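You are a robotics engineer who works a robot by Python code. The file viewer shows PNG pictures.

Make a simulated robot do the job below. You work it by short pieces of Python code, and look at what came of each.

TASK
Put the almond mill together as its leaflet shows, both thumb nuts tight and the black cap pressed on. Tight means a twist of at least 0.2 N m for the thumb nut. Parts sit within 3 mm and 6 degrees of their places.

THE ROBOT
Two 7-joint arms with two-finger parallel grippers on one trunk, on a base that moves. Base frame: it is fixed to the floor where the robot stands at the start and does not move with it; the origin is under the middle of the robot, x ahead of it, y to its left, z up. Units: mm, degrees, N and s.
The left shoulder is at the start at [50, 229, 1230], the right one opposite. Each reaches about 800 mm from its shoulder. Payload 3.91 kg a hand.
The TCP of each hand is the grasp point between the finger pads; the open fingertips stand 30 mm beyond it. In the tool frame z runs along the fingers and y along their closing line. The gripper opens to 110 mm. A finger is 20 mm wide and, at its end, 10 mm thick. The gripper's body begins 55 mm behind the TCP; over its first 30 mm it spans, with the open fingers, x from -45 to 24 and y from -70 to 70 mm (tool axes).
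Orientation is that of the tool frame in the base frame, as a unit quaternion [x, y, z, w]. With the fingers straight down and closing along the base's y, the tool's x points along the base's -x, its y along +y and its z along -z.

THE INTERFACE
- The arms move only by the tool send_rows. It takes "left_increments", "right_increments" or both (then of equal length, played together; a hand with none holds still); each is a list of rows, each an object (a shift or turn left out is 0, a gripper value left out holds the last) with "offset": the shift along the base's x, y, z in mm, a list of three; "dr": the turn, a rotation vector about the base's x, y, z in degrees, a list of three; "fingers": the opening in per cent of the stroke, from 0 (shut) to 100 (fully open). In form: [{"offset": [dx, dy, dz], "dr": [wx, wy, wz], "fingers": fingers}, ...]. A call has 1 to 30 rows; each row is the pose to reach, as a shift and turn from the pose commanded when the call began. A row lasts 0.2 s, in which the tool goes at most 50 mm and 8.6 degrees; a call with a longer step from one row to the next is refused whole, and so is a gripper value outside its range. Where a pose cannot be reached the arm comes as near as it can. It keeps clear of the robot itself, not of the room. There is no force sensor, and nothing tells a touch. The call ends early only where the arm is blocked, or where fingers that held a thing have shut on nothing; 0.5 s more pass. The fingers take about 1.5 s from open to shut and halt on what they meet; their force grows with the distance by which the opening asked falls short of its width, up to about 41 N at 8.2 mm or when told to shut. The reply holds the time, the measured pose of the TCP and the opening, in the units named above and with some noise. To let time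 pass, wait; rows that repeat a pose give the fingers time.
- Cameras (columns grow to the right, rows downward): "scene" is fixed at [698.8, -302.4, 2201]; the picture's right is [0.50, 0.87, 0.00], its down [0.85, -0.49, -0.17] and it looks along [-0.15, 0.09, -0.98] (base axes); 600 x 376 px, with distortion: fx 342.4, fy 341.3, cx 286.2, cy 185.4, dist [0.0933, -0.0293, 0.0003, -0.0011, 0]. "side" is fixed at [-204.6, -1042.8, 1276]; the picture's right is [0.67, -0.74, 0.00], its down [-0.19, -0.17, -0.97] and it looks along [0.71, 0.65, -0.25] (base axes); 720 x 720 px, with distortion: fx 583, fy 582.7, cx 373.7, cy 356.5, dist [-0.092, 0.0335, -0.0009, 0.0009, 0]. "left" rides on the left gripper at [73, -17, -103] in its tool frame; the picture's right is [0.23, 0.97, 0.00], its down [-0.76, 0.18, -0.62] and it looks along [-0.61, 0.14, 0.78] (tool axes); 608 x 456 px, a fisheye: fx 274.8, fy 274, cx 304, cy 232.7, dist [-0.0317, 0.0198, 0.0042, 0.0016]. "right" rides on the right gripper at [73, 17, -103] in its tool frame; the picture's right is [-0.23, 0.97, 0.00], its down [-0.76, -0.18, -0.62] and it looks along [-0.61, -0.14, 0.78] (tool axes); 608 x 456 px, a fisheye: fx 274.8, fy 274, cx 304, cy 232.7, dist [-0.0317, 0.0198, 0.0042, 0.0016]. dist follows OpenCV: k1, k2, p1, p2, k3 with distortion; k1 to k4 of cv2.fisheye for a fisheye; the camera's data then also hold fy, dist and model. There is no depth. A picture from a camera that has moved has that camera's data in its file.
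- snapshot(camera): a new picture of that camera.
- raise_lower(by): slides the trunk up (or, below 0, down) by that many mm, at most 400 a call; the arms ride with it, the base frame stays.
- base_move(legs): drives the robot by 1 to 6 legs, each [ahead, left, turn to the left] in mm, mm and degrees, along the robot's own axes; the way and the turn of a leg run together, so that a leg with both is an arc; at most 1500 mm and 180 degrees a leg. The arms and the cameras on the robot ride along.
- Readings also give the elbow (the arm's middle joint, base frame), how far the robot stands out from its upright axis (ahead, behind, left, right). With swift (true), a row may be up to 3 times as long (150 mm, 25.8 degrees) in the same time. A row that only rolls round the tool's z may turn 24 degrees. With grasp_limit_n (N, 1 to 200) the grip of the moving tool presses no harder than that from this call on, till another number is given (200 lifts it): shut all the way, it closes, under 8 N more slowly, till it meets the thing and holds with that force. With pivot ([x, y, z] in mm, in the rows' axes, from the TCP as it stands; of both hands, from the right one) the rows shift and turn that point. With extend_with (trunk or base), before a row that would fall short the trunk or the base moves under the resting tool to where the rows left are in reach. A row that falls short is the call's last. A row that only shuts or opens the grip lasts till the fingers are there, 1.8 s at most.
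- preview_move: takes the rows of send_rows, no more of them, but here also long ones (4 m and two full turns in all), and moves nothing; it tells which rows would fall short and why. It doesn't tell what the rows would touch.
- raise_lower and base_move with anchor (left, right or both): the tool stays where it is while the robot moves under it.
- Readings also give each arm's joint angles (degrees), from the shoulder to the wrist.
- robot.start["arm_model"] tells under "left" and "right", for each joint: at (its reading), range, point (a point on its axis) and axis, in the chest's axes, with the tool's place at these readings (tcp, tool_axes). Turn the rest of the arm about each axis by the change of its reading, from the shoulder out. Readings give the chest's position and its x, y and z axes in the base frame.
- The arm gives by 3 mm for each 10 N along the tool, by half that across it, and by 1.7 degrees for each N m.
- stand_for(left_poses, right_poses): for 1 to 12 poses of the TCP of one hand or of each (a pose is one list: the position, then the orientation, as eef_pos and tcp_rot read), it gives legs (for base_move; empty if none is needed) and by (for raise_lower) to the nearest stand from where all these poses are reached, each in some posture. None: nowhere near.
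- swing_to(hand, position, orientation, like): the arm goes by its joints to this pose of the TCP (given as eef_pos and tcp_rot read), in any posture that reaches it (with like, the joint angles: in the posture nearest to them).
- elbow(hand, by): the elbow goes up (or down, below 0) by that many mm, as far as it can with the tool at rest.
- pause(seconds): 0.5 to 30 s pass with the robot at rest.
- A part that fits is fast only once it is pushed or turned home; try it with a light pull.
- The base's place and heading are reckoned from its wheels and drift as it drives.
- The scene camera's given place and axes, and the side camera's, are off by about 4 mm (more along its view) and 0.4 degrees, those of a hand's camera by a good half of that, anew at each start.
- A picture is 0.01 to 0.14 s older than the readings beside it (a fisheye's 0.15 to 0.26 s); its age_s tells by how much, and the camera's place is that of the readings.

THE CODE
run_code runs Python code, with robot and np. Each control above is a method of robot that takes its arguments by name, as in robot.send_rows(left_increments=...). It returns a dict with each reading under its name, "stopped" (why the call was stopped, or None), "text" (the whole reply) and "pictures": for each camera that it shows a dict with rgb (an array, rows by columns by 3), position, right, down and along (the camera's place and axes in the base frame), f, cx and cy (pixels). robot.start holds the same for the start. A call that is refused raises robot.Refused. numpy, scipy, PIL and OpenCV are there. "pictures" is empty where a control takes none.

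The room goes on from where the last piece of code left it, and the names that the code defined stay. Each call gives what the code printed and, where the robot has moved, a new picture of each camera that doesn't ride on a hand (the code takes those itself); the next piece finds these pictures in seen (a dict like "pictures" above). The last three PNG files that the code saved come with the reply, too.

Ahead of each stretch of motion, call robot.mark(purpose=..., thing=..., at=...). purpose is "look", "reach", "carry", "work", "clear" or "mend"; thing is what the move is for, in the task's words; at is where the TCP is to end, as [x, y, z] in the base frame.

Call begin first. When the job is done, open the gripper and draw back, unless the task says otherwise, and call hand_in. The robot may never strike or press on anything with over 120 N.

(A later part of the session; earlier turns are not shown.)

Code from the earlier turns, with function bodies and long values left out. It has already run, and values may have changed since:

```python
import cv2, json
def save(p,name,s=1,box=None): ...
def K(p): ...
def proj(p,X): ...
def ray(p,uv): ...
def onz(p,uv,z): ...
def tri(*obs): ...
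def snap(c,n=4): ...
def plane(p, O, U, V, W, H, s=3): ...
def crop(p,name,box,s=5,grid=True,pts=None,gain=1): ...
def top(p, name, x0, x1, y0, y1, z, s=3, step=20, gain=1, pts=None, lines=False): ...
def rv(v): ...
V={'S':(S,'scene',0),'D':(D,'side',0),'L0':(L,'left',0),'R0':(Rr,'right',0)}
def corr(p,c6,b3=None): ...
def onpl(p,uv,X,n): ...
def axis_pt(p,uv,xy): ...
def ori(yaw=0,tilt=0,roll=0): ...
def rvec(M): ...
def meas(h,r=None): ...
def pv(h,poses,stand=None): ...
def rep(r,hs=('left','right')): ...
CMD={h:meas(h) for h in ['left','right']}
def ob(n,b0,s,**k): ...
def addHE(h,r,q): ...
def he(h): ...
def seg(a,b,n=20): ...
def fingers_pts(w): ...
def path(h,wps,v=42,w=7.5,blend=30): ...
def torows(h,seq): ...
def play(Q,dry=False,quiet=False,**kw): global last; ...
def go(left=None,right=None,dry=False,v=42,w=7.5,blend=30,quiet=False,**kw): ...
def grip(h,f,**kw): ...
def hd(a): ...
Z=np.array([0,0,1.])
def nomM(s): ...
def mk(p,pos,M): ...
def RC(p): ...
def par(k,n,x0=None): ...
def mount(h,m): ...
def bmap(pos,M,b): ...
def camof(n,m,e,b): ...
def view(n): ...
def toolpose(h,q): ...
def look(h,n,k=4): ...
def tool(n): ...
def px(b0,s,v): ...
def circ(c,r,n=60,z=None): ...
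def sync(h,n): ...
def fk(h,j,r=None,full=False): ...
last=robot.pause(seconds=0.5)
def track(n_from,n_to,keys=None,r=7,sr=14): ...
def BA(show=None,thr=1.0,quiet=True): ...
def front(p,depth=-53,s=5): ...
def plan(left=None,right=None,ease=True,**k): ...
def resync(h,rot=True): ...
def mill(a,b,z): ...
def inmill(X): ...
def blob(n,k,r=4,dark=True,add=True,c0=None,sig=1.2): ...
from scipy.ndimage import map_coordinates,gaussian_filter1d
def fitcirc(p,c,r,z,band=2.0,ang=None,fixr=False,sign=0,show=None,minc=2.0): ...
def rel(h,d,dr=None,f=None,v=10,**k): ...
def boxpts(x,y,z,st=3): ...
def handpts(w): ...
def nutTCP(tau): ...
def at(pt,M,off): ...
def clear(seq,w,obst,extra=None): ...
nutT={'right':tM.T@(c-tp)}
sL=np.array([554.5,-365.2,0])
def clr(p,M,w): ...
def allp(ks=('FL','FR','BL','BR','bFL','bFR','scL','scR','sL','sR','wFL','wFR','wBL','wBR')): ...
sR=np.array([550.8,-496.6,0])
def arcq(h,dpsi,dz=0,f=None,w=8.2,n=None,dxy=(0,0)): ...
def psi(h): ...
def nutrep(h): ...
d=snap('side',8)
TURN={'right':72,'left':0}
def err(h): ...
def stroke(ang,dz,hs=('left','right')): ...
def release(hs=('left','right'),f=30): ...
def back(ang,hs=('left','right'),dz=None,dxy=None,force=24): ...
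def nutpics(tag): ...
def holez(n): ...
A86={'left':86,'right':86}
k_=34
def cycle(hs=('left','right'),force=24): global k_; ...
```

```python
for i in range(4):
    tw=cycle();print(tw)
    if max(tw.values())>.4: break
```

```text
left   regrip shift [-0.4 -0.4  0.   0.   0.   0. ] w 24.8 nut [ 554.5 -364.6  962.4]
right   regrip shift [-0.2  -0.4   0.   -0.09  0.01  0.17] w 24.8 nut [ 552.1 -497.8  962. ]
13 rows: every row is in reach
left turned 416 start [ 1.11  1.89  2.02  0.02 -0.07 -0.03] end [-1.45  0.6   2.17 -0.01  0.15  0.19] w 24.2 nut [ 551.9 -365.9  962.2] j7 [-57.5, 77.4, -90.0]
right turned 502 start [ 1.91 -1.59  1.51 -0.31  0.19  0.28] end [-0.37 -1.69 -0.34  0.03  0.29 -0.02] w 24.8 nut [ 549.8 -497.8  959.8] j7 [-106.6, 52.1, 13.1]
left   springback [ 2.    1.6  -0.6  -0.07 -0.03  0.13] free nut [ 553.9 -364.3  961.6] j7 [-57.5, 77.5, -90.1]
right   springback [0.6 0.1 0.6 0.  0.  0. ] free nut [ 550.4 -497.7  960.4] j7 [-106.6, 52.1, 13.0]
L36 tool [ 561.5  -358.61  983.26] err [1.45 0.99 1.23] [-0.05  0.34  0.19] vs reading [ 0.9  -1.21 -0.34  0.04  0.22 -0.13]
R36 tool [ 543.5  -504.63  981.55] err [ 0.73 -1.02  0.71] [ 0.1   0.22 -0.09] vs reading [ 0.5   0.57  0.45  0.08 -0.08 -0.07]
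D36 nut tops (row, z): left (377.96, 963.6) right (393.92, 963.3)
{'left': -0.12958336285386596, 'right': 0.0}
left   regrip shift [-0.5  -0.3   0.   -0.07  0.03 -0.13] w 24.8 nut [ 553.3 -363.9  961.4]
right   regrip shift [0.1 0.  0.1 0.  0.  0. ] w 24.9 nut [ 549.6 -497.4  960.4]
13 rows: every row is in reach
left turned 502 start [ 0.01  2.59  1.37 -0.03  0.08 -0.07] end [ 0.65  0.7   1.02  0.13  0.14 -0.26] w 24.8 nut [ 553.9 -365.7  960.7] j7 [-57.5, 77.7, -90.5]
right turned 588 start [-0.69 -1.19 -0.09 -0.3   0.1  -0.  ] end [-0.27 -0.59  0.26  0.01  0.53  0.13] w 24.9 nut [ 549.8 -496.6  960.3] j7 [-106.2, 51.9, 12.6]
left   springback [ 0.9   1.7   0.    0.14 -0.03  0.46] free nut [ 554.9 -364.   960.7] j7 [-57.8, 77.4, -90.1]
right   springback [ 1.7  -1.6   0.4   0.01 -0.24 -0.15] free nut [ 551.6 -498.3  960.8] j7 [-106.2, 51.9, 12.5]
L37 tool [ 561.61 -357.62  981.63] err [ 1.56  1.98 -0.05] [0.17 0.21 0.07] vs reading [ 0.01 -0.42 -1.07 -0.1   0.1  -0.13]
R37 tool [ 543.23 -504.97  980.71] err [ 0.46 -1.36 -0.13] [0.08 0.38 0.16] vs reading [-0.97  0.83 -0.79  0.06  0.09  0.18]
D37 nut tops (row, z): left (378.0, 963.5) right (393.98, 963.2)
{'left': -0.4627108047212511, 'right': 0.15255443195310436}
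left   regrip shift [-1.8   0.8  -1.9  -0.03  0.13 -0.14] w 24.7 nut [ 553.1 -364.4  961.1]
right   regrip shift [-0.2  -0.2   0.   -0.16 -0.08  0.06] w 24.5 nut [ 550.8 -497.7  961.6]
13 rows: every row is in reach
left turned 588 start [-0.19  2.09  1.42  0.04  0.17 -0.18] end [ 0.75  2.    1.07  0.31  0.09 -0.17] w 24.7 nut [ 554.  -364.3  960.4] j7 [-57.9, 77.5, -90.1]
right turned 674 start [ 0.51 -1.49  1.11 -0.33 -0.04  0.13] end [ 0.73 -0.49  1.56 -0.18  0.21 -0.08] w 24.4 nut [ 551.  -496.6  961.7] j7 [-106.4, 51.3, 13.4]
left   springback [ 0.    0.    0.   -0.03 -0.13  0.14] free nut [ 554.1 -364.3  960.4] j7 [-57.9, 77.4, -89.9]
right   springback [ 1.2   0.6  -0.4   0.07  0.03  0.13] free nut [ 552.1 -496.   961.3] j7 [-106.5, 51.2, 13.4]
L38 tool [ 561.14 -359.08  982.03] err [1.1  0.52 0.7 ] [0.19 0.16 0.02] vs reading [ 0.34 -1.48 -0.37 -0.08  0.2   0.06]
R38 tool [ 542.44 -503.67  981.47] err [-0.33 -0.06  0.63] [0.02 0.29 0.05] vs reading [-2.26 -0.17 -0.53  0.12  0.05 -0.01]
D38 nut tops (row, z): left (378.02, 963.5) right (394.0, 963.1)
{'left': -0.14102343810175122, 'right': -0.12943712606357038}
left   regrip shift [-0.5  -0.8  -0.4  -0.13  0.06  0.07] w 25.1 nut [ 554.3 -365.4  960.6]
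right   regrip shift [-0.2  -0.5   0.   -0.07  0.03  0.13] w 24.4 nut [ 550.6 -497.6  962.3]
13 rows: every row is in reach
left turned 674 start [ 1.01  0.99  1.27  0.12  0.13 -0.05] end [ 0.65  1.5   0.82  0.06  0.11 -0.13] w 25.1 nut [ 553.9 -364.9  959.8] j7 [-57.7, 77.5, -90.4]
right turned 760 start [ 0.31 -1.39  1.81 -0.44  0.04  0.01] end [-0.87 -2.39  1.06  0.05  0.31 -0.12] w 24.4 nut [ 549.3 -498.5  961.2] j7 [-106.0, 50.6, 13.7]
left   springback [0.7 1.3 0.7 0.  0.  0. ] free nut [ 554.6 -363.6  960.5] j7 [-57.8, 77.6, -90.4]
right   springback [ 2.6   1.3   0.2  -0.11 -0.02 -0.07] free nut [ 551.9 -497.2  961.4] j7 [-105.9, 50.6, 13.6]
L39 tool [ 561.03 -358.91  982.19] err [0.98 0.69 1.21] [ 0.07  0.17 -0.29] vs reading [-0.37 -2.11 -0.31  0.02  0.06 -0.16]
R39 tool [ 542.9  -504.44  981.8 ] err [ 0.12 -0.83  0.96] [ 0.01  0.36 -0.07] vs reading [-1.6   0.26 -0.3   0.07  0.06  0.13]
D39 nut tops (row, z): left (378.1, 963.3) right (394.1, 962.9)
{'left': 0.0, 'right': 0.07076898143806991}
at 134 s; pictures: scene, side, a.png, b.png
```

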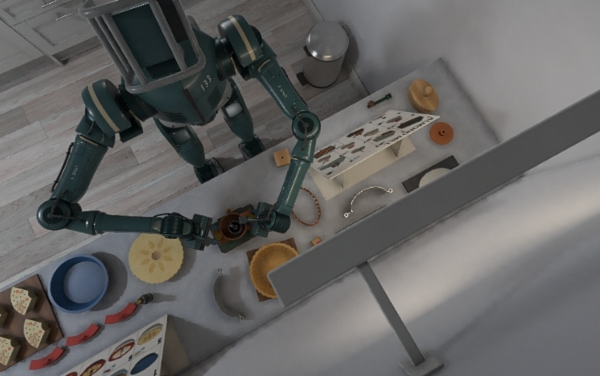

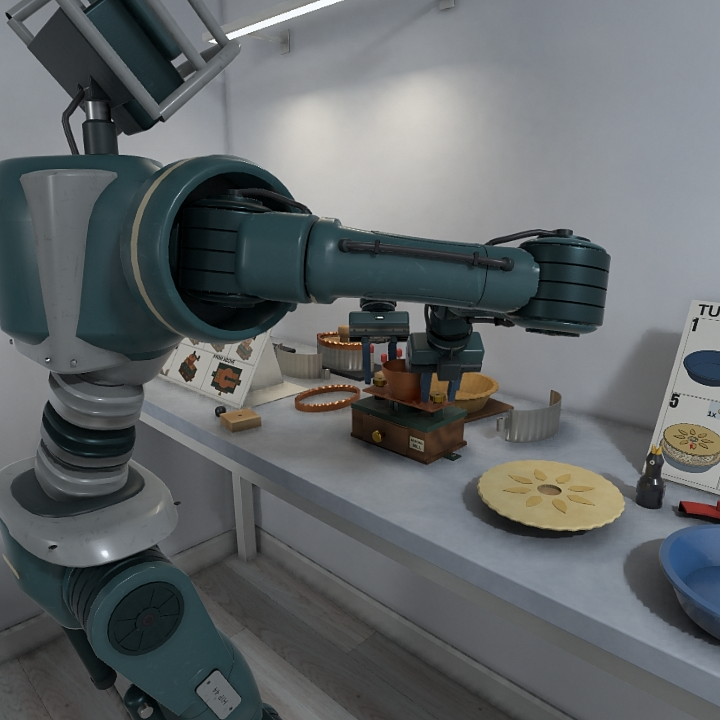

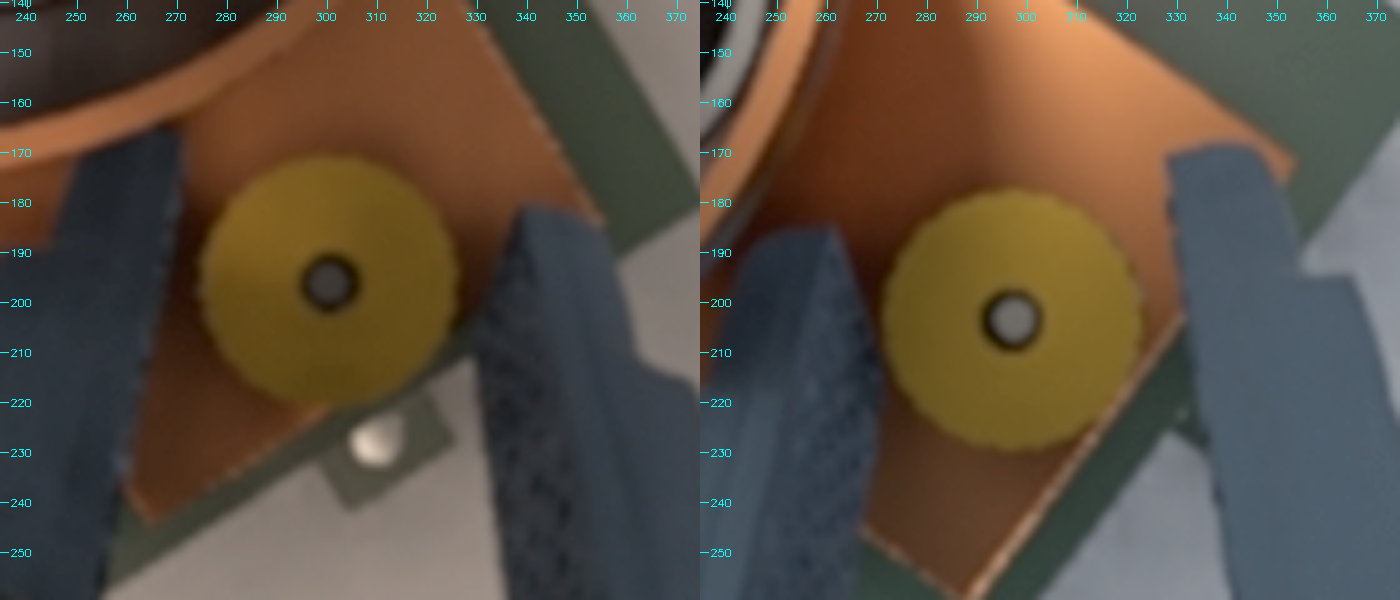

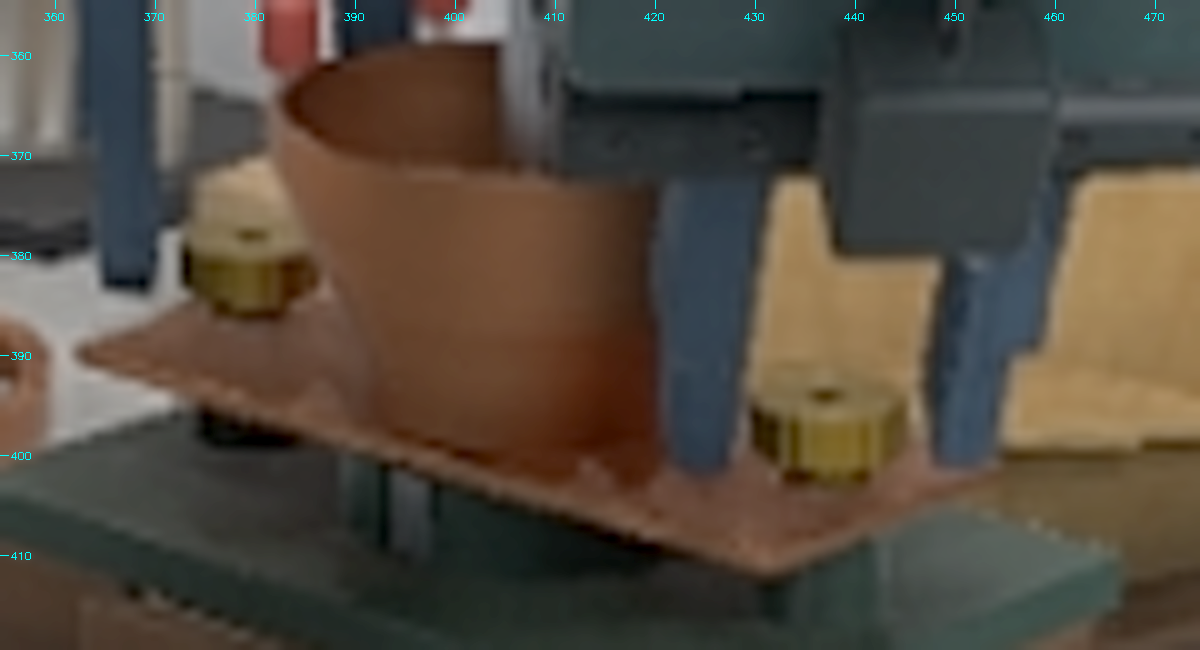

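```python
import io,contextlib
def knurl(n,spec=False,N=None):
    p=view(n);s_=sL if n[0]=='L' else sR
    with contextlib.redirect_stdout(io.StringIO()): c,_=fitcirc(p,s_,3.2,963,band=2,sign=1);c,r=fitcirc(p,c,12.8,963,band=1)
    A=np.radians(np.arange(0,360,1.));t=np.arange(-.8,.81,.1);img=p['rgb'].astype(float)
    def samp(tt):
        X=np.stack([c[0]+(r+tt)[None]*np.cos(A)[:,None],c[1]+(r+tt)[None]*np.sin(A)[:,None],np.full((360,len(tt)),963.)],-1);m=proj(p,X.reshape(-1,3))
        return np.stack([map_coordinates(img[...,k],[m[:,1],m[:,0]],order=3).reshape(360,-1).mean(1) for k in range(3)],-1)
    e=samp(t);i_=gaussian_filter1d(samp(np.array([-1.8,-1.5])),6,axis=0,mode='wrap');o_=gaussian_filter1d(samp(np.array([1.3,1.6])),6,axis=0,mode='wrap')
    dd=i_-o_;y=((e-o_)*dd).sum(1)/((dd**2).sum(1)+100);y-=gaussian_filter1d(y,8,mode='wrap')
    F_=np.fft.rfft(y)/180
    if spec: return np.abs(F_)
    return round(float(-np.degrees(np.angle(F_[N]))/N%(360/N)),1),round(float(abs(F_[N])),3)
sp=np.mean([knurl(h+str(k),True) for h in 'LR' for k in range(32,40)],0);NK=10+int(sp[10:60].argmax());print(NK,sp[10:50].round(3))
for h in 'LR': print(h,[knurl(h+str(k),N=NK) for k in range(32,40)],'expect step',-86%(360/NK))
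def nutshift(n,ref='D32'):
    o=[]
    for (u0,u1,v0,v1) in ((375,383,376.5,385),(433,442,391.5,402)):
        f=lambda n_:gaussian_filter1d(V[n_][0]['rgb'][:,u0:u1,2].astype(float).mean(1),.8)
        A,B=f(ref),f(n);v=np.arange(v0,v1,.25);ds=np.arange(-.5,4,.01)
        o.append(round(float(ds[np.argmax([np.corrcoef(map_coordinates(A,[v]),map_coordinates(B,[v+d_]))[0,1] for d_ in ds])])*1.8,2))
    return o
print([nutshift('D%d'%k) for k in range(32,40)])
```

```text
24 [0.015 0.013 0.009 0.01  0.014 0.013 0.01  0.009 0.008 0.008 0.008 0.011 0.008 0.01  0.052 0.009 0.007 0.007 0.008 0.006 0.006 0.006 0.005 0.005 0.004 0.004
 0.003 0.003 0.003 0.003 0.002 0.002 0.003 0.002 0.002 0.002 0.002 0.002 0.002 0.002]
L [(0.5, 0.049), (4.9, 0.055), (11.1, 0.047), (0.1, 0.042), (4.2, 0.042), (7.4, 0.056), (11.3, 0.042), (0.0, 0.039)] expect step 4.0
R [(5.0, 0.061), (8.5, 0.063), (12.2, 0.054), (1.4, 0.055), (5.7, 0.053), (9.8, 0.059), (13.8, 0.055), (3.1, 0.06)] expect step 4.0
[[0.0, 0.0], [0.36, 0.45], [0.52, 0.7], [0.86, 0.92], [1.1, 1.15], [1.28, 1.46], [1.28, 1.66], [1.62, 1.93]]
at 134 s; pictures: none, as the robot has not moved
```

```python
def cycle(hs=('left','right'),force=24):
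    global k_
    dzb={h:(0 if CMD[h][0][2]>980.3 else .25) for h in hs}
    back(A86,hs,dz=dzb,force=force)
    stroke(A86,{h:-.25 for h in hs},hs);e={h:err(h) for h in hs}
    release(hs)
    with contextlib.redirect_stdout(io.StringIO()): nutpics(str(k_))
    st={h:round((knurl(h[0].upper()+str(k_),N=24)[0]-knurl(h[0].upper()+str(k_-1),N=24)[0])%15,1) for h in hs}
    print('==',k_,'knurl step',st,'sunk',nutshift('D%d'%k_),'twist',{h:round(float(e[h][5]),2) for h in hs});k_+=1
    return st
for i in range(6):
    st=cycle()
    if max(abs(v-4) for v in st.values())>1.8: break
```

```text
left   regrip shift [-0.6   0.4  -1.   -0.12  0.09  0.12] w 24.8 nut [ 554.8 -365.3  959.4]
right   regrip shift [-0.1  -0.4  -0.1   0.01  0.03 -0.04] w 24.4 nut [ 550.7 -497.5  961.1]
13 rows: every row is in reach
left turned 760 start [ 1.51  1.19  0.42 -0.03  0.08 -0.07] end [0.65 1.3  2.17 0.12 0.2  0.26] w 24.7 nut [ 554.  -365.1  960.9] j7 [-57.7, 77.5, -90.0]
right turned 846 start [ 0.41 -1.29  0.96 -0.27  0.09  0.1 ] end [-0.27 -1.49  1.11 -0.04  0.38  0.09] w 24.4 nut [ 549.9 -497.6  961. ] j7 [-105.2, 49.3, 13.8]
left   springback [ 0.2  0.6 -0.6  0.   0.   0. ] free nut [ 554.2 -364.5  960.3] j7 [-57.7, 77.7, -90.2]
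right   springback [ 1.6  0.4 -0.6  0.   0.   0. ] free nut [ 551.5 -497.2  960.4] j7 [-105.2, 49.3, 13.8]
== 40 knurl step {'left': 5.5, 'right': 3.5} sunk [1.91, 2.18] twist {'left': 0.26, 'right': 0.09}
left   regrip shift [-0.4  -0.5   0.   -0.1   0.05 -0.03] w 24.5 nut [ 554.1 -365.5  960. ]
right   regrip shift [-0.3  -0.4  -0.1  -0.12 -0.07  0.12] w 25.2 nut [ 550.7 -495.8  960.6]
13 rows: every row is in reach
left turned 846 start [ 0.81  0.89  1.27  0.14  0.12 -0.15] end [ 0.45  0.4   2.22 -0.01  0.2  -0.24] w 24.4 nut [ 553.7 -366.   960.7] j7 [-57.6, 77.7, -90.5]
right turned 932 start [ 0.31  0.51  0.81 -0.56 -0.15 -0.12] end [-0.57 -1.39  1.06  0.11  0.3   0.15] w 25.1 nut [ 549.6 -497.4  960.7] j7 [-105.1, 49.1, 13.7]
left   springback [ 1.3  0.9 -1.6  0.4 -0.1 -0.1] free nut [ 555.  -365.   959.1] j7 [-57.8, 77.8, -90.3]
right   springback [ 1.7   0.4   0.6  -0.1  -0.04 -0.03] free nut [ 551.3 -497.   961.3] j7 [-105.1, 49.1, 13.7]
== 41 knurl step {'left': 5.8, 'right': 4.0} sunk [2.05, 2.38] twist {'left': -0.24, 'right': 0.15}
left   regrip shift [-0.4  -0.2  -0.1  -0.03  0.13 -0.14] w 24.5 nut [ 554.5 -364.9  960.1]
right   regrip shift [-0.4  -0.5   0.1  -0.06 -0.06 -0.16] w 25.5 nut [ 550.5 -496.7  960.3]
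13 rows: every row is in reach
left turned 932 start [ 1.11  1.59  1.62 -0.21  0.04  0.02] end [-0.15  0.4   1.97  0.12  0.2   0.26] w 24.5 nut [ 553.2 -366.   960.2] j7 [-57.7, 77.3, -90.2]
right turned 1018 start [ 0.11 -0.49  0.76 -0.33 -0.25 -0.07] end [ 0.63 -0.99  0.91 -0.16  0.46 -0.03] w 25.5 nut [ 550.8 -497.1  960.2] j7 [-104.9, 47.8, 14.6]
left   springback [ 1.8   1.   -0.9   0.06 -0.01 -0.27] free nut [ 554.9 -365.   959.3] j7 [-57.7, 77.5, -90.5]
right   springback [ 1.4   0.   -0.3   0.04 -0.1  -0.01] free nut [ 552.2 -497.1  960. ] j7 [-104.9, 47.8, 14.5]
== 42 knurl step {'left': 3.6, 'right': 4.1} sunk [2.48, 2.63] twist {'left': 0.26, 'right': -0.03}
left   regrip shift [-0.1 -0.2  0.2  0.   0.   0. ] w 24.5 nut [ 553.4 -365.5  961.1]
right   regrip shift [-0.4  -0.3   0.    0.1  -0.04 -0.03] w 24.8 nut [ 550.4 -497.4  961. ]
13 rows: every row is in reach
left turned 1018 start [0.11 0.89 2.62 0.15 0.27 0.08] end [-0.35  0.7   2.47  0.2   0.2   0.09] w 24.5 nut [ 552.9 -365.7  960.7] j7 [-56.9, 76.8, -90.4]
right turned 1104 start [ 0.11 -1.19  1.36 -0.4   0.14  0.02] end [ 0.73 -1.19  1.51  0.04  0.33 -0.17] w 24.8 nut [ 550.9 -497.3  960.9] j7 [-104.9, 46.7, 15.1]
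left   springback [ 1.3  0.2 -2.2  0.   0.   0. ] free nut [ 554.2 -365.5  958.5] j7 [-57.0, 76.8, -90.5]
right   springback [ 0.2   1.   -1.2   0.18 -0.07 -0.04] free nut [ 551.2 -496.2  959.7] j7 [-104.8, 46.7, 15.1]
numpy/_core/fromnumeric.py:3860: RuntimeWarning: Mean of empty slice.
  return _methods._mean(a, axis=axis, dtype=dtype,
numpy/_core/_methods.py:144: RuntimeWarning: invalid value encountered in scalar divide
  ret = ret.dtype.type(ret / rcount)
Traceback (most recent call last):
  File "code68", line 9, in cycle
    st={h:round((knurl(h[0].upper()+str(k_),N=24)[0]-knurl(h[0].upper()+str(k_-1),N=24)[0])%15,1) for h in hs}
                 ~~~~~^^^^^^^^^^^^^^^^^^^^^^^^^^^
  File "code67", line 5, in knurl
    with contextlib.redirect_stdout(io.StringIO()): c,_=fitcirc(p,s_,3.2,963,band=2,sign=1);c,r=fitcirc(p,c,12.8,963,band=1)
                                                        ~~~~~~~^^^^^^^^^^^^^^^^^^^^^^^^^^^^
  File "code38", line 15, in fitcirc
    s=least_squares(lambda x:np.r_[w*(np.linalg.norm(pts-x[:2],axis=1)-x[2]),(x[2]-r)*(100 if fixr else 0)],np.r_[c,r],loss='cauchy',f_scale=.25)
  File "code38", line 15, in <lambda>
    s=least_squares(lambda x:np.r_[w*(np.linalg.norm(pts-x[:2],axis=1)-x[2]),(x[2]-r)*(100 if fixr else 0)],np.r_[c,r],loss='cauchy',f_scale=.25)
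                                                     ~~~^~~~~~
ValueError: operands could not be broadcast together with shapes (0,) (2,)
at 163 s; pictures: scene, side, a.png, b.png
```

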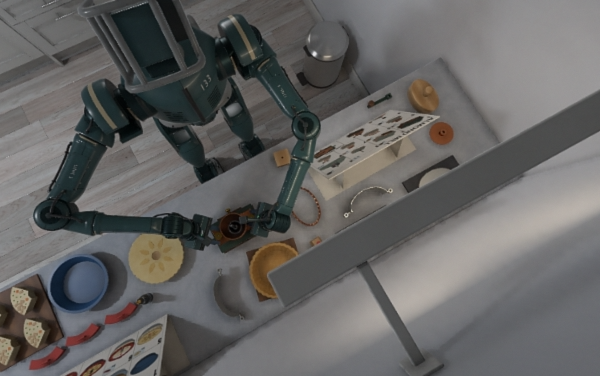

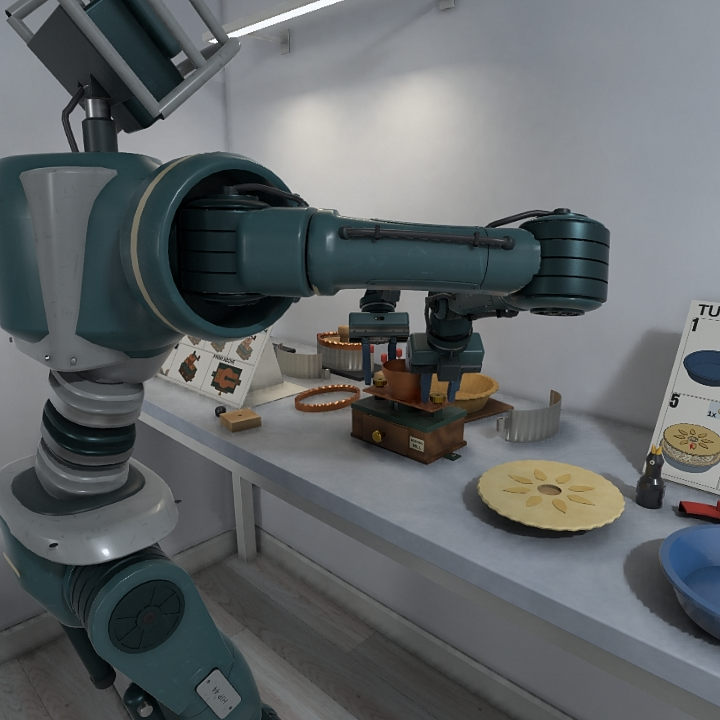

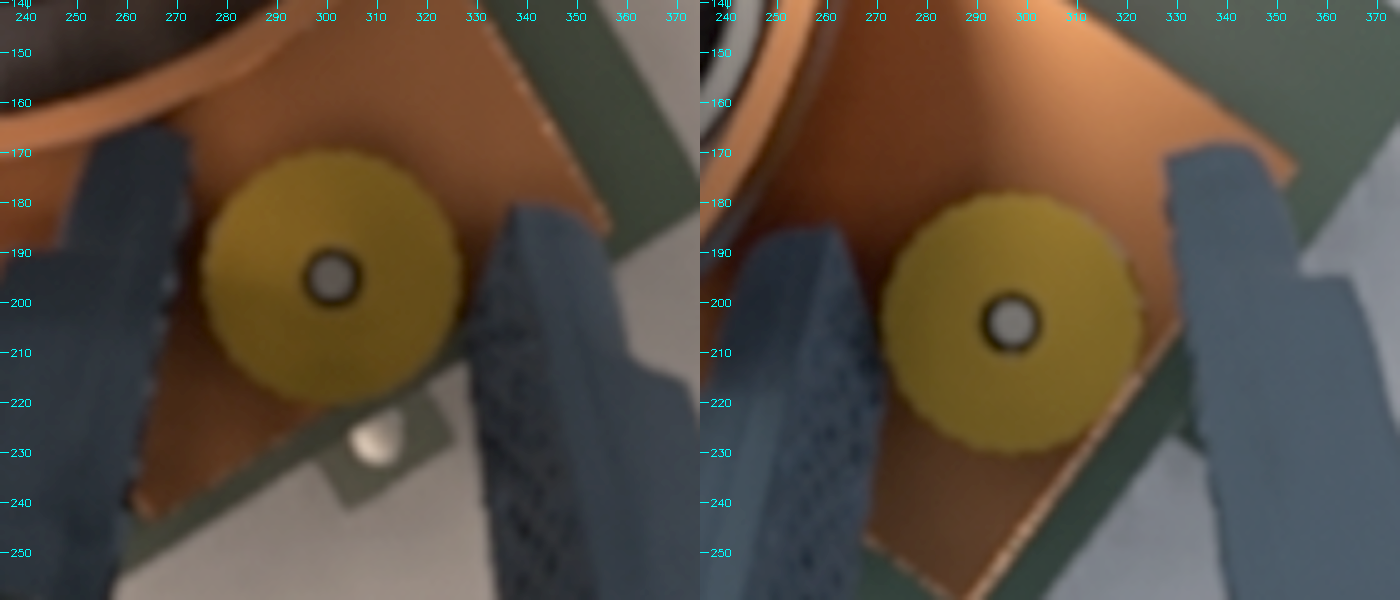

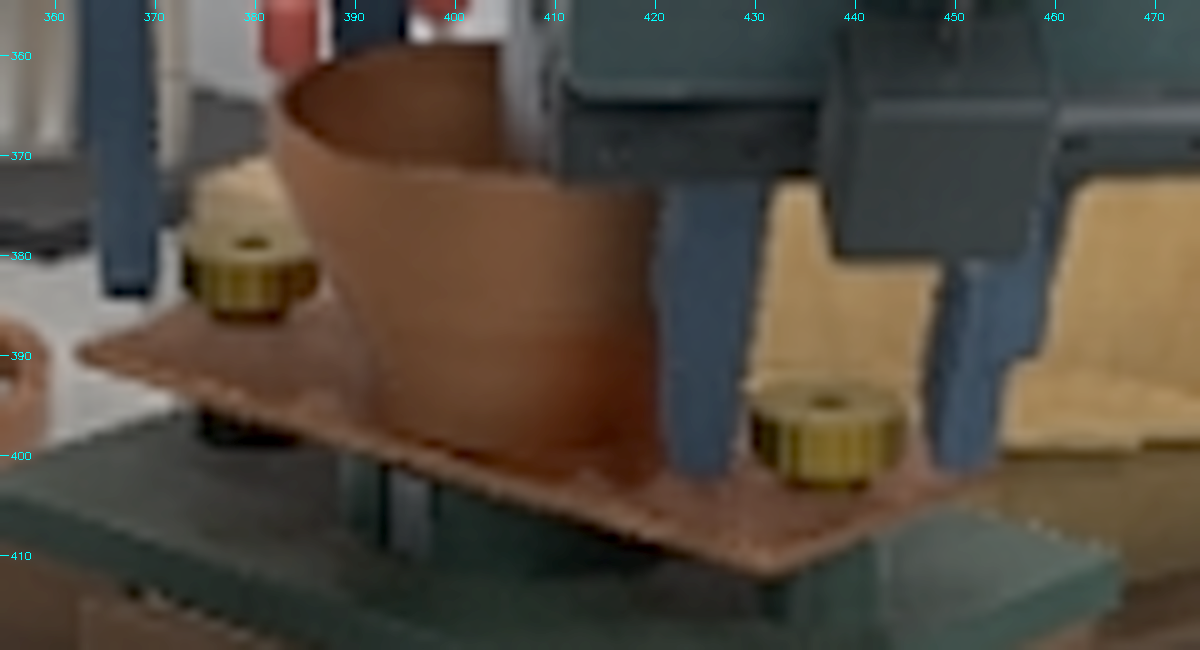

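```python
def knurl(n,N=24):
    p=view(n);I=p['rgb'][160:240,260:340].astype(float)
    m=((I[...,1]/(I[...,0]+1)>.70)&(I[...,2]/(I[...,1]+1)<.55)).astype('uint8')
    m=cv2.morphologyEx(m,cv2.MORPH_OPEN,np.ones((3,3)));v,u=np.nonzero(m);c=onz(p,(260+u.mean(),160+v.mean()),962)
    with contextlib.redirect_stdout(io.StringIO()): c,r=fitcirc(p,c,12.8,962,band=1.2)
    A=np.radians(np.arange(0,360,1.));t=np.arange(-.8,.81,.1);img=p['rgb'].astype(float)
    def samp(tt):
        X=np.stack([c[0]+(r+tt)[None]*np.cos(A)[:,None],c[1]+(r+tt)[None]*np.sin(A)[:,None],np.full((360,len(tt)),962.)],-1);m=proj(p,X.reshape(-1,3))
        return np.stack([map_coordinates(img[...,k],[m[:,1],m[:,0]],order=3).reshape(360,-1).mean(1) for k in range(3)],-1)
    e=samp(t);i_=gaussian_filter1d(samp(np.array([-1.8,-1.5])),6,axis=0,mode='wrap');o_=gaussian_filter1d(samp(np.array([1.3,1.6])),6,axis=0,mode='wrap')
    dd=i_-o_;y=((e-o_)*dd).sum(1)/((dd**2).sum(1)+100);y-=gaussian_filter1d(y,8,mode='wrap')
    F_=np.fft.rfft(y)/180
    return round(float(-np.degrees(np.angle(F_[N]))/N%(360/N)),1),round(float(abs(F_[N])),3)
for h in 'LR': print(h,[knurl(h+str(k))[0] for k in range(32,44)])
print(nutshift('D43'));k_=44
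st={h:(knurl(h+'43')[0]-knurl(h+'42')[0])%15 for h in 'LR'}
for i in range(5):
    if max(abs(v-4.2) for v in st.values())>2: break
    st=cycle()
```

```text
code69:5: RuntimeWarning: Mean of empty slice.
  m=cv2.morphologyEx(m,cv2.MORPH_OPEN,np.ones((3,3)));v,u=np.nonzero(m);c=onz(p,(260+u.mean(),160+v.mean()),962)
Traceback (most recent call last):
  File "code69", line 15, in <module>
    for h in 'LR': print(h,[knurl(h+str(k))[0] for k in range(32,44)])
                            ~~~~~^^^^^^^^^^
  File "code69", line 6, in knurl
    with contextlib.redirect_stdout(io.StringIO()): c,r=fitcirc(p,c,12.8,962,band=1.2)
                                                        ~~~~~~~^^^^^^^^^^^^^^^^^^^^^^^
  File "code38", line 15, in fitcirc
    s=least_squares(lambda x:np.r_[w*(np.linalg.norm(pts-x[:2],axis=1)-x[2]),(x[2]-r)*(100 if fixr else 0)],np.r_[c,r],loss='cauchy',f_scale=.25)
ValueError: Initial guess is outside of provided bounds
at 163 s; pictures: none, as the robot has not moved
```

```python
for n_ in ['L32','L35','L43','R32','R43']: print(n_,V[n_][0]['rgb'][185,300],V[n_][0]['rgb'][210,288],V[n_][0]['rgb'][162,310],V[n_][0]['rgb'].shape)
```

```text
L32 [88 59 14] [65 44  9] [74 37 18] (456, 608, 3)
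L35 [89 59 14] [64 43  8] [76 38 18] (456, 608, 3)
L43 [90 60 13] [66 45  9] [80 40 20] (456, 608, 3)
R32 [109  79  21] [80 59 16] [158  88  48] (456, 608, 3)
R43 [111  81  21] [80 59 15] [165  93  51] (456, 608, 3)
at 163 s; pictures: none, as the robot has not moved
```

```python
def knurl(n,N=24):
    p=view(n);I=p['rgb'][160:240,260:340].astype(float)
    m=((I[...,1]/(I[...,0]+1)>.59)&(I[...,2]/(I[...,1]+1)<.42)).astype('uint8')
    m=cv2.morphologyEx(m,cv2.MORPH_OPEN,np.ones((3,3)));v,u=np.nonzero(m);c=onz(p,(260+u.mean(),160+v.mean()),962)
    with contextlib.redirect_stdout(io.StringIO()): c,r=fitcirc(p,c,12.8,962,band=1.2)
    A=np.radians(np.arange(0,360,1.));t=np.arange(-.8,.81,.1);img=p['rgb'].astype(float)
    def samp(tt):
        X=np.stack([c[0]+(r+tt)[None]*np.cos(A)[:,None],c[1]+(r+tt)[None]*np.sin(A)[:,None],np.full((360,len(tt)),962.)],-1);m=proj(p,X.reshape(-1,3))
        return np.stack([map_coordinates(img[...,k],[m[:,1],m[:,0]],order=3).reshape(360,-1).mean(1) for k in range(3)],-1)
    e=samp(t);i_=gaussian_filter1d(samp(np.array([-1.8,-1.5])),6,axis=0,mode='wrap');o_=gaussian_filter1d(samp(np.array([1.3,1.6])),6,axis=0,mode='wrap')
    dd=i_-o_;y=((e-o_)*dd).sum(1)/((dd**2).sum(1)+100);y-=gaussian_filter1d(y,8,mode='wrap')
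    F_=np.fft.rfft(y)/180
    return round(float(-np.degrees(np.angle(F_[N]))/N%(360/N)),1),round(float(abs(F_[N])),3)
for h in 'LR': print(h,[knurl(h+str(k))[0] for k in range(32,44)])
print(nutshift('D43'));k_=44
st={h:(knurl(h+'43')[0]-knurl(h+'42')[0])%15 for h in 'LR'}
for i in range(5):
    if max(abs(v-4.2) for v in st.values())>2: break
    st=cycle()
```

```text
L [0.5, 4.9, 11.0, 0.1, 4.2, 7.4, 11.3, 0.0, 5.5, 11.3, 14.9, 3.9]
R [5.0, 8.5, 12.2, 1.4, 5.7, 9.8, 13.8, 3.1, 6.6, 10.6, 14.7, 3.1]
[2.77, 2.86]
left   regrip shift [0. 0. 0. 0. 0. 0.] w 24.8 nut [ 554.9 -365.6  959.5]
right   regrip shift [-1.   -2.9  -0.8  -0.02  0.17 -0.34] w 24.9 nut [ 550.3 -499.8  960.1]
13 rows: every row is in reach
left turned 1104 start [ 1.71  0.69  1.12  0.33  0.28 -0.15] end [ 0.05  0.7   0.37  0.13  0.02 -0.02] w 24.8 nut [ 553.4 -365.7  958.6] j7 [-57.8, 77.3, -90.3]
right turned 1190 start [ 0.11 -3.69  0.46 -0.22  0.34 -0.13] end [-0.47 -1.89  2.21  0.06  0.43  0.12] w 24.5 nut [ 549.7 -497.9  961.6] j7 [-103.8, 45.9, 14.8]
left   springback [ 2.5   0.8   1.8  -0.05 -0.02 -0.2 ] free nut [ 555.9 -364.9  960.4] j7 [-57.8, 77.5, -90.5]
right   springback [ 1.7  0.8 -2.3  0.   0.   0. ] free nut [ 551.4 -497.1  959.3] j7 [-103.8, 45.8, 14.8]
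== 44 knurl step {'left': 3.6, 'right': 4.8} sunk [2.77, 3.06] twist {'left': -0.02, 'right': 0.12}
left   regrip shift [ 0.1  -2.2   0.    0.07  0.09 -0.11] w 25.1 nut [ 554.4 -365.2  959.6]
right   regrip shift [-0.2  -0.5   0.   -0.03  0.13  0.14] w 24.6 nut [ 551.2 -498.2  960.9]
13 rows: every row is in reach
left turned 1190 start [ 1.11  1.19  1.12  0.21  0.21 -0.27] end [ 0.15 -0.3   1.37 -0.01  0.2  -0.24] w 25.1 nut [ 553.4 -366.7  959.6] j7 [-57.7, 77.5, -90.4]
right turned 1276 start [ 1.01 -1.99  1.26 -0.41  0.39  0.07] end [-1.47 -2.39  0.91  0.01  0.53  0.13] w 24.6 nut [ 548.6 -498.4  960.2] j7 [-103.1, 45.3, 15.1]
left   springback [ 0.9   2.3   0.8  -0.02 -0.25  0.05] free nut [ 554.4 -364.4  960.4] j7 [-57.6, 77.6, -90.4]
right   springback [ 2.4   1.6  -0.4   0.07 -0.09 -0.11] free nut [ 551.1 -496.8  959.9] j7 [-103.0, 45.2, 15.0]
== 45 knurl step {'left': 4.0, 'right': 3.9} sunk [2.88, 3.22] twist {'left': -0.24, 'right': 0.13}
left   regrip shift [-0.3  -0.1  -0.1  -0.01  0.04  0.15] w 25.2 nut [ 553.4 -365.6  959.9]
right   regrip shift [-0.3   0.   -0.2  -0.11  0.14  0.31] w 24.5 nut [ 549.6 -497.5  960.3]
13 rows: every row is in reach
left turned 1276 start [ 0.01  0.89  1.42 -0.15  0.04  0.29] end [ 0.65 -0.7   0.77 -0.17  0.29 -0.19] w 25.2 nut [ 553.9 -367.2  959.1] j7 [-56.3, 77.2, -91.0]
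right turned 1362 start [-0.69 -1.29  0.66 -0.4   0.14  0.02] end [-0.57 -2.09  1.01 -0.    0.44 -0.15] w 24.6 nut [ 549.6 -498.2  960.4] j7 [-103.0, 43.6, 16.1]
left   springback [ 1.5   2.1   0.9   0.59 -0.24  0.37] free nut [ 555.5 -364.9  959.9] j7 [-56.5, 77.0, -90.5]
right   springback [ 1.7   0.5   1.   -0.03 -0.13 -0.14] free nut [ 551.4 -497.7  961.4] j7 [-102.9, 43.7, 16.0]
== 46 knurl step {'left': 3.8, 'right': 4.6} sunk [3.1, 3.4] twist {'left': -0.19, 'right': -0.15}
left   regrip shift [-1.7 -0.5 -1.1  0.   0.   0. ] w 24.6 nut [ 554.  -366.3  959.7]
right   regrip shift [-1.4  -1.7   0.1   0.13 -0.06  0.07] w 24.6 nut [ 550.3 -497.4  960. ]
13 rows: every row is in reach
left turned 1362 start [ 0.71  0.09  1.22  0.08 -0.01 -0.19] end [ 0.75  1.2   1.87 -0.16  0.05 -0.03] w 24.5 nut [ 554.1 -365.3  960.1] j7 [-57.7, 77.3, -90.3]
right turned 1448 start [ 0.01 -1.29  0.36 -0.16  0.19 -0.17] end [-0.27 -0.89  0.21  0.23  0.38  0.03] w 24.7 nut [ 549.9 -496.9  959.6] j7 [-102.7, 43.0, 16.1]
left   springback [-0.2  1.3 -2.   0.   0.   0. ] free nut [ 553.9 -364.   958.1] j7 [-57.8, 77.3, -90.4]
right   springback [ 0.4  0.4 -0.5  0.   0.   0. ] free nut [ 550.3 -496.5  959.1] j7 [-102.9, 43.0, 16.2]
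== 47 knurl step {'left': 6.3, 'right': 3.4} sunk [3.28, 3.64] twist {'left': -0.03, 'right': 0.03}
at 193 s; pictures: scene, side, a.png, b.png
```

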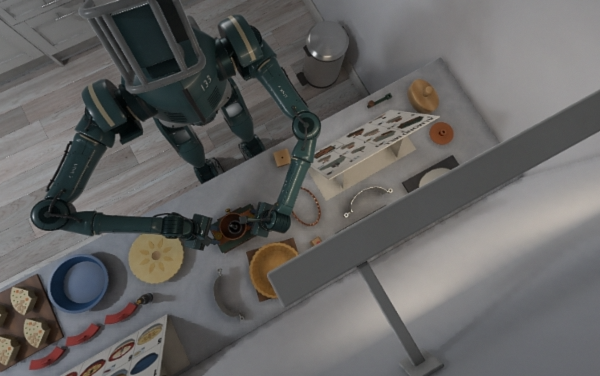

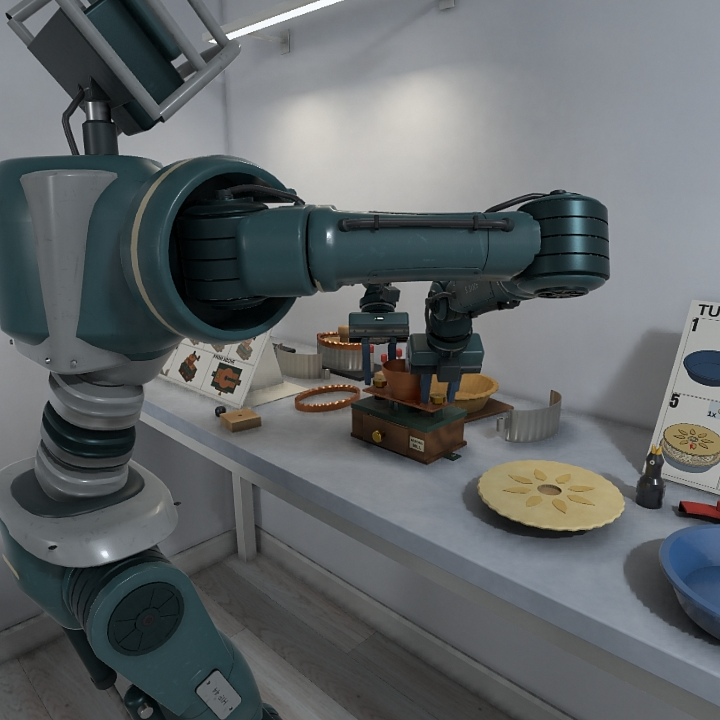

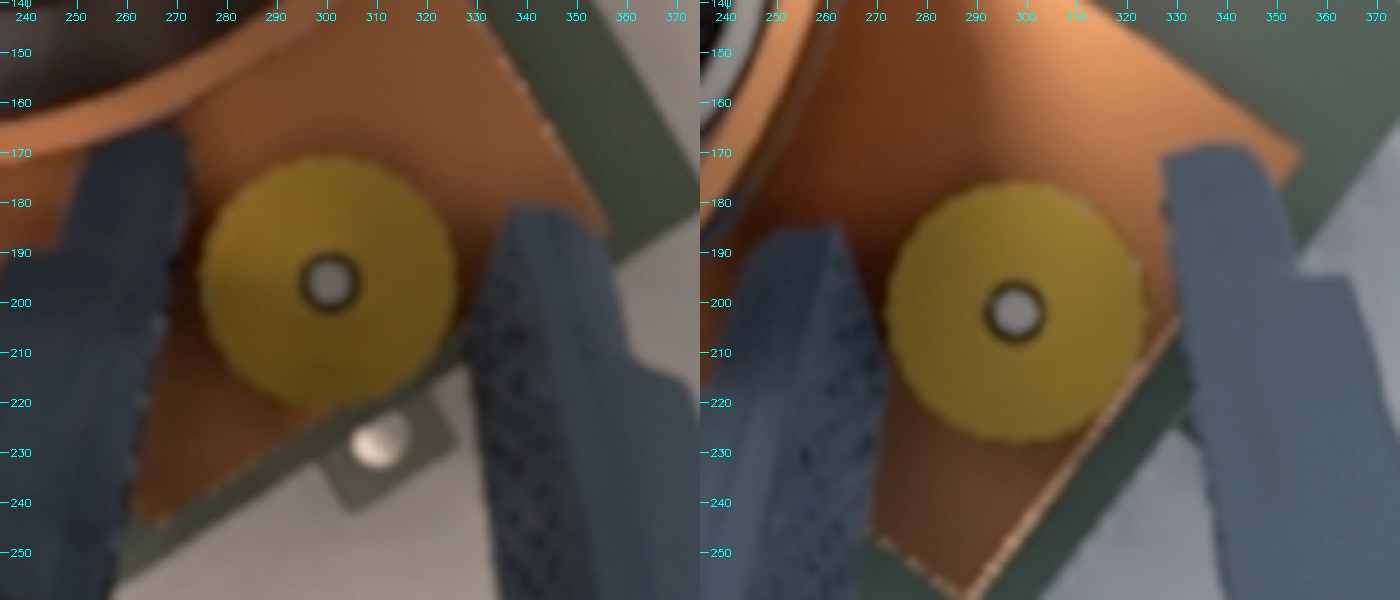

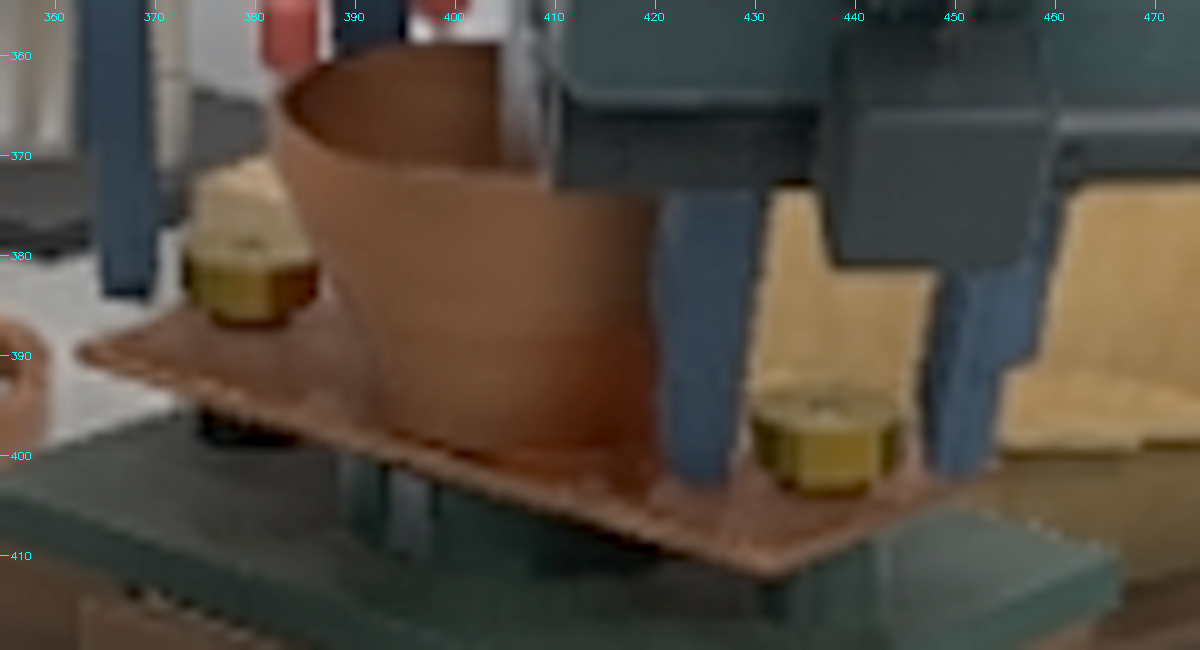

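```python
for i in range(5):
    st=cycle()
    if max(abs(v-4.6) for v in st.values())>2.1: break
```

```text
left   regrip shift [-0.3  -0.4   0.1  -0.15 -0.05 -0.01] w 24.8 nut [ 553.5 -364.6  960.9]
right   regrip shift [ 0.1  -1.1   1.8  -0.45 -0.2   0.09] w 25.1 nut [ 551.2 -498.4  962.3]
13 rows: every row is in reach
left turned 1448 start [ 0.21  1.79  2.42  0.07  0.03 -0.04] end [0.25 1.2  1.17 0.25 0.1  0.1 ] w 24.6 nut [ 553.6 -365.2  959.4] j7 [-58.1, 77.0, -90.1]
right turned 1534 start [ 0.81 -2.19  2.66 -0.31 -0.14 -0.16] end [-0.47 -1.79 -0.09  0.23  0.28  0.7 ] w 24.9 nut [ 549.6 -497.7  959.3] j7 [-102.3, 41.3, 15.6]
left   springback [ 0.8 -0.7 -0.2  0.   0.   0. ] free nut [ 554.4 -365.9  959.2] j7 [-58.1, 77.1, -90.2]
right   springback [ 3.1   0.9   0.3  -0.39  0.17 -0.73] free nut [ 552.8 -497.   959.5] j7 [-102.6, 41.9, 16.4]
== 48 knurl step {'left': 4.5, 'right': 12.0} sunk [3.38, 3.65] twist {'left': 0.1, 'right': 0.7}
at 201 s; pictures: scene, side, a.png, b.png
```

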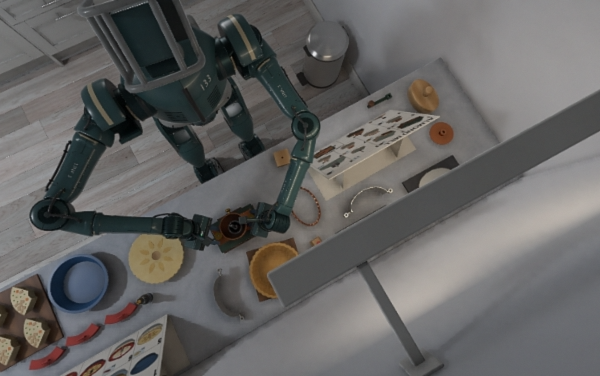

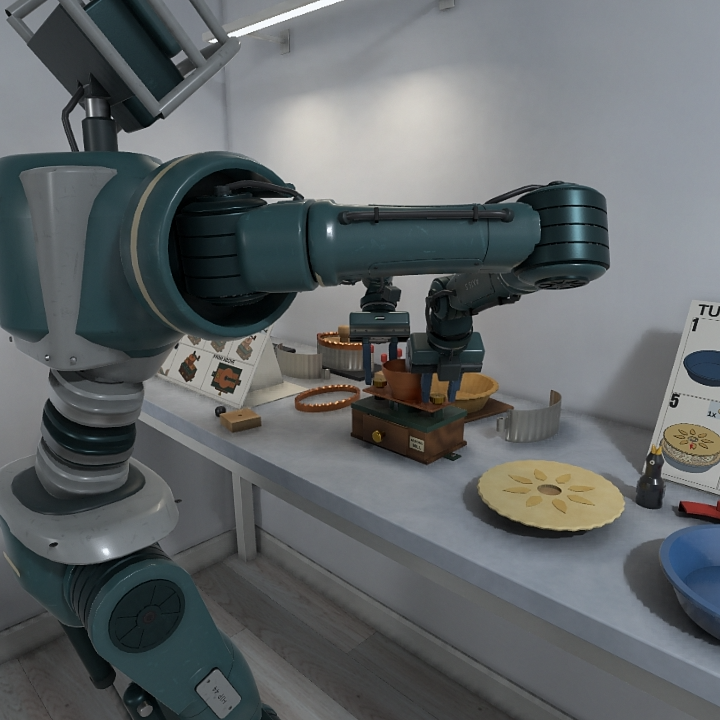

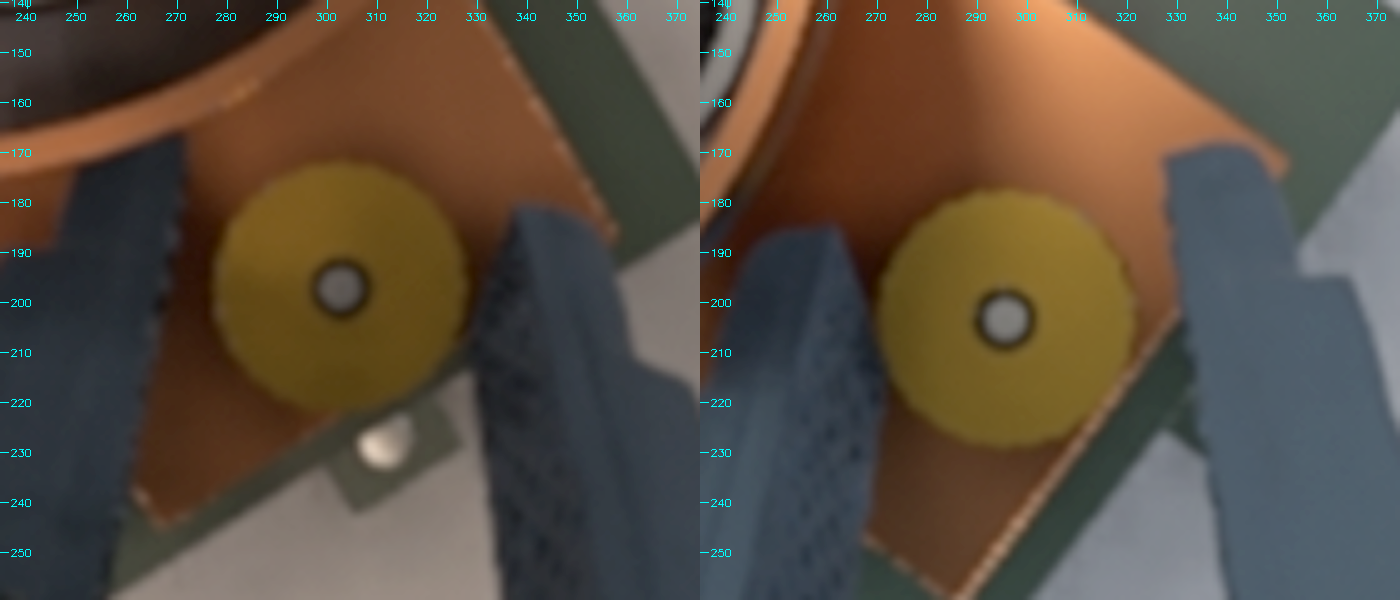

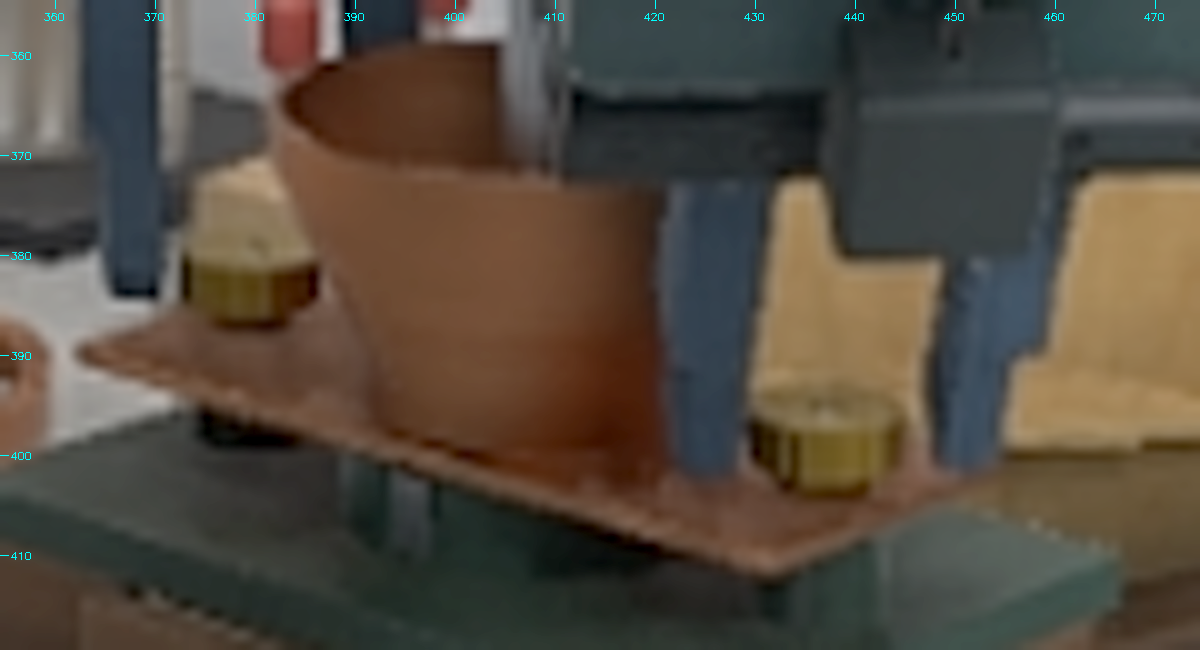

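```python
robot.mark(purpose='work',thing='second thumb nut',at=CMD['left'][0].tolist())
st=cycle(('left',))
print(knurl('R48'),knurl('R49'))
```

```text
left   regrip shift [-0.4  -0.4   0.   -0.12  0.09  0.12] w 24.5 nut [ 553.  -365.   960.8]
13 rows: every row is in reach
left turned 1534 start [-0.29  1.49  2.32 -0.09  0.23 -0.11] end [2.05 0.9  2.87 0.16 0.46 0.31] w 24.1 nut [ 555.3 -365.5  961.2] j7 [-56.0, 76.7, -90.6]
left   springback [-0.2  -0.2   0.2   0.18 -0.74 -0.47] free nut [ 555.3 -365.6  961.2] j7 [-56.5, 76.4, -90.6]
== 49 knurl step {'left': 5.5} sunk [3.55, 3.64] twist {'left': 0.31}
(1.8, 0.049) (2.0, 0.056)
at 208 s; pictures: scene, side, a.png, b.png
```

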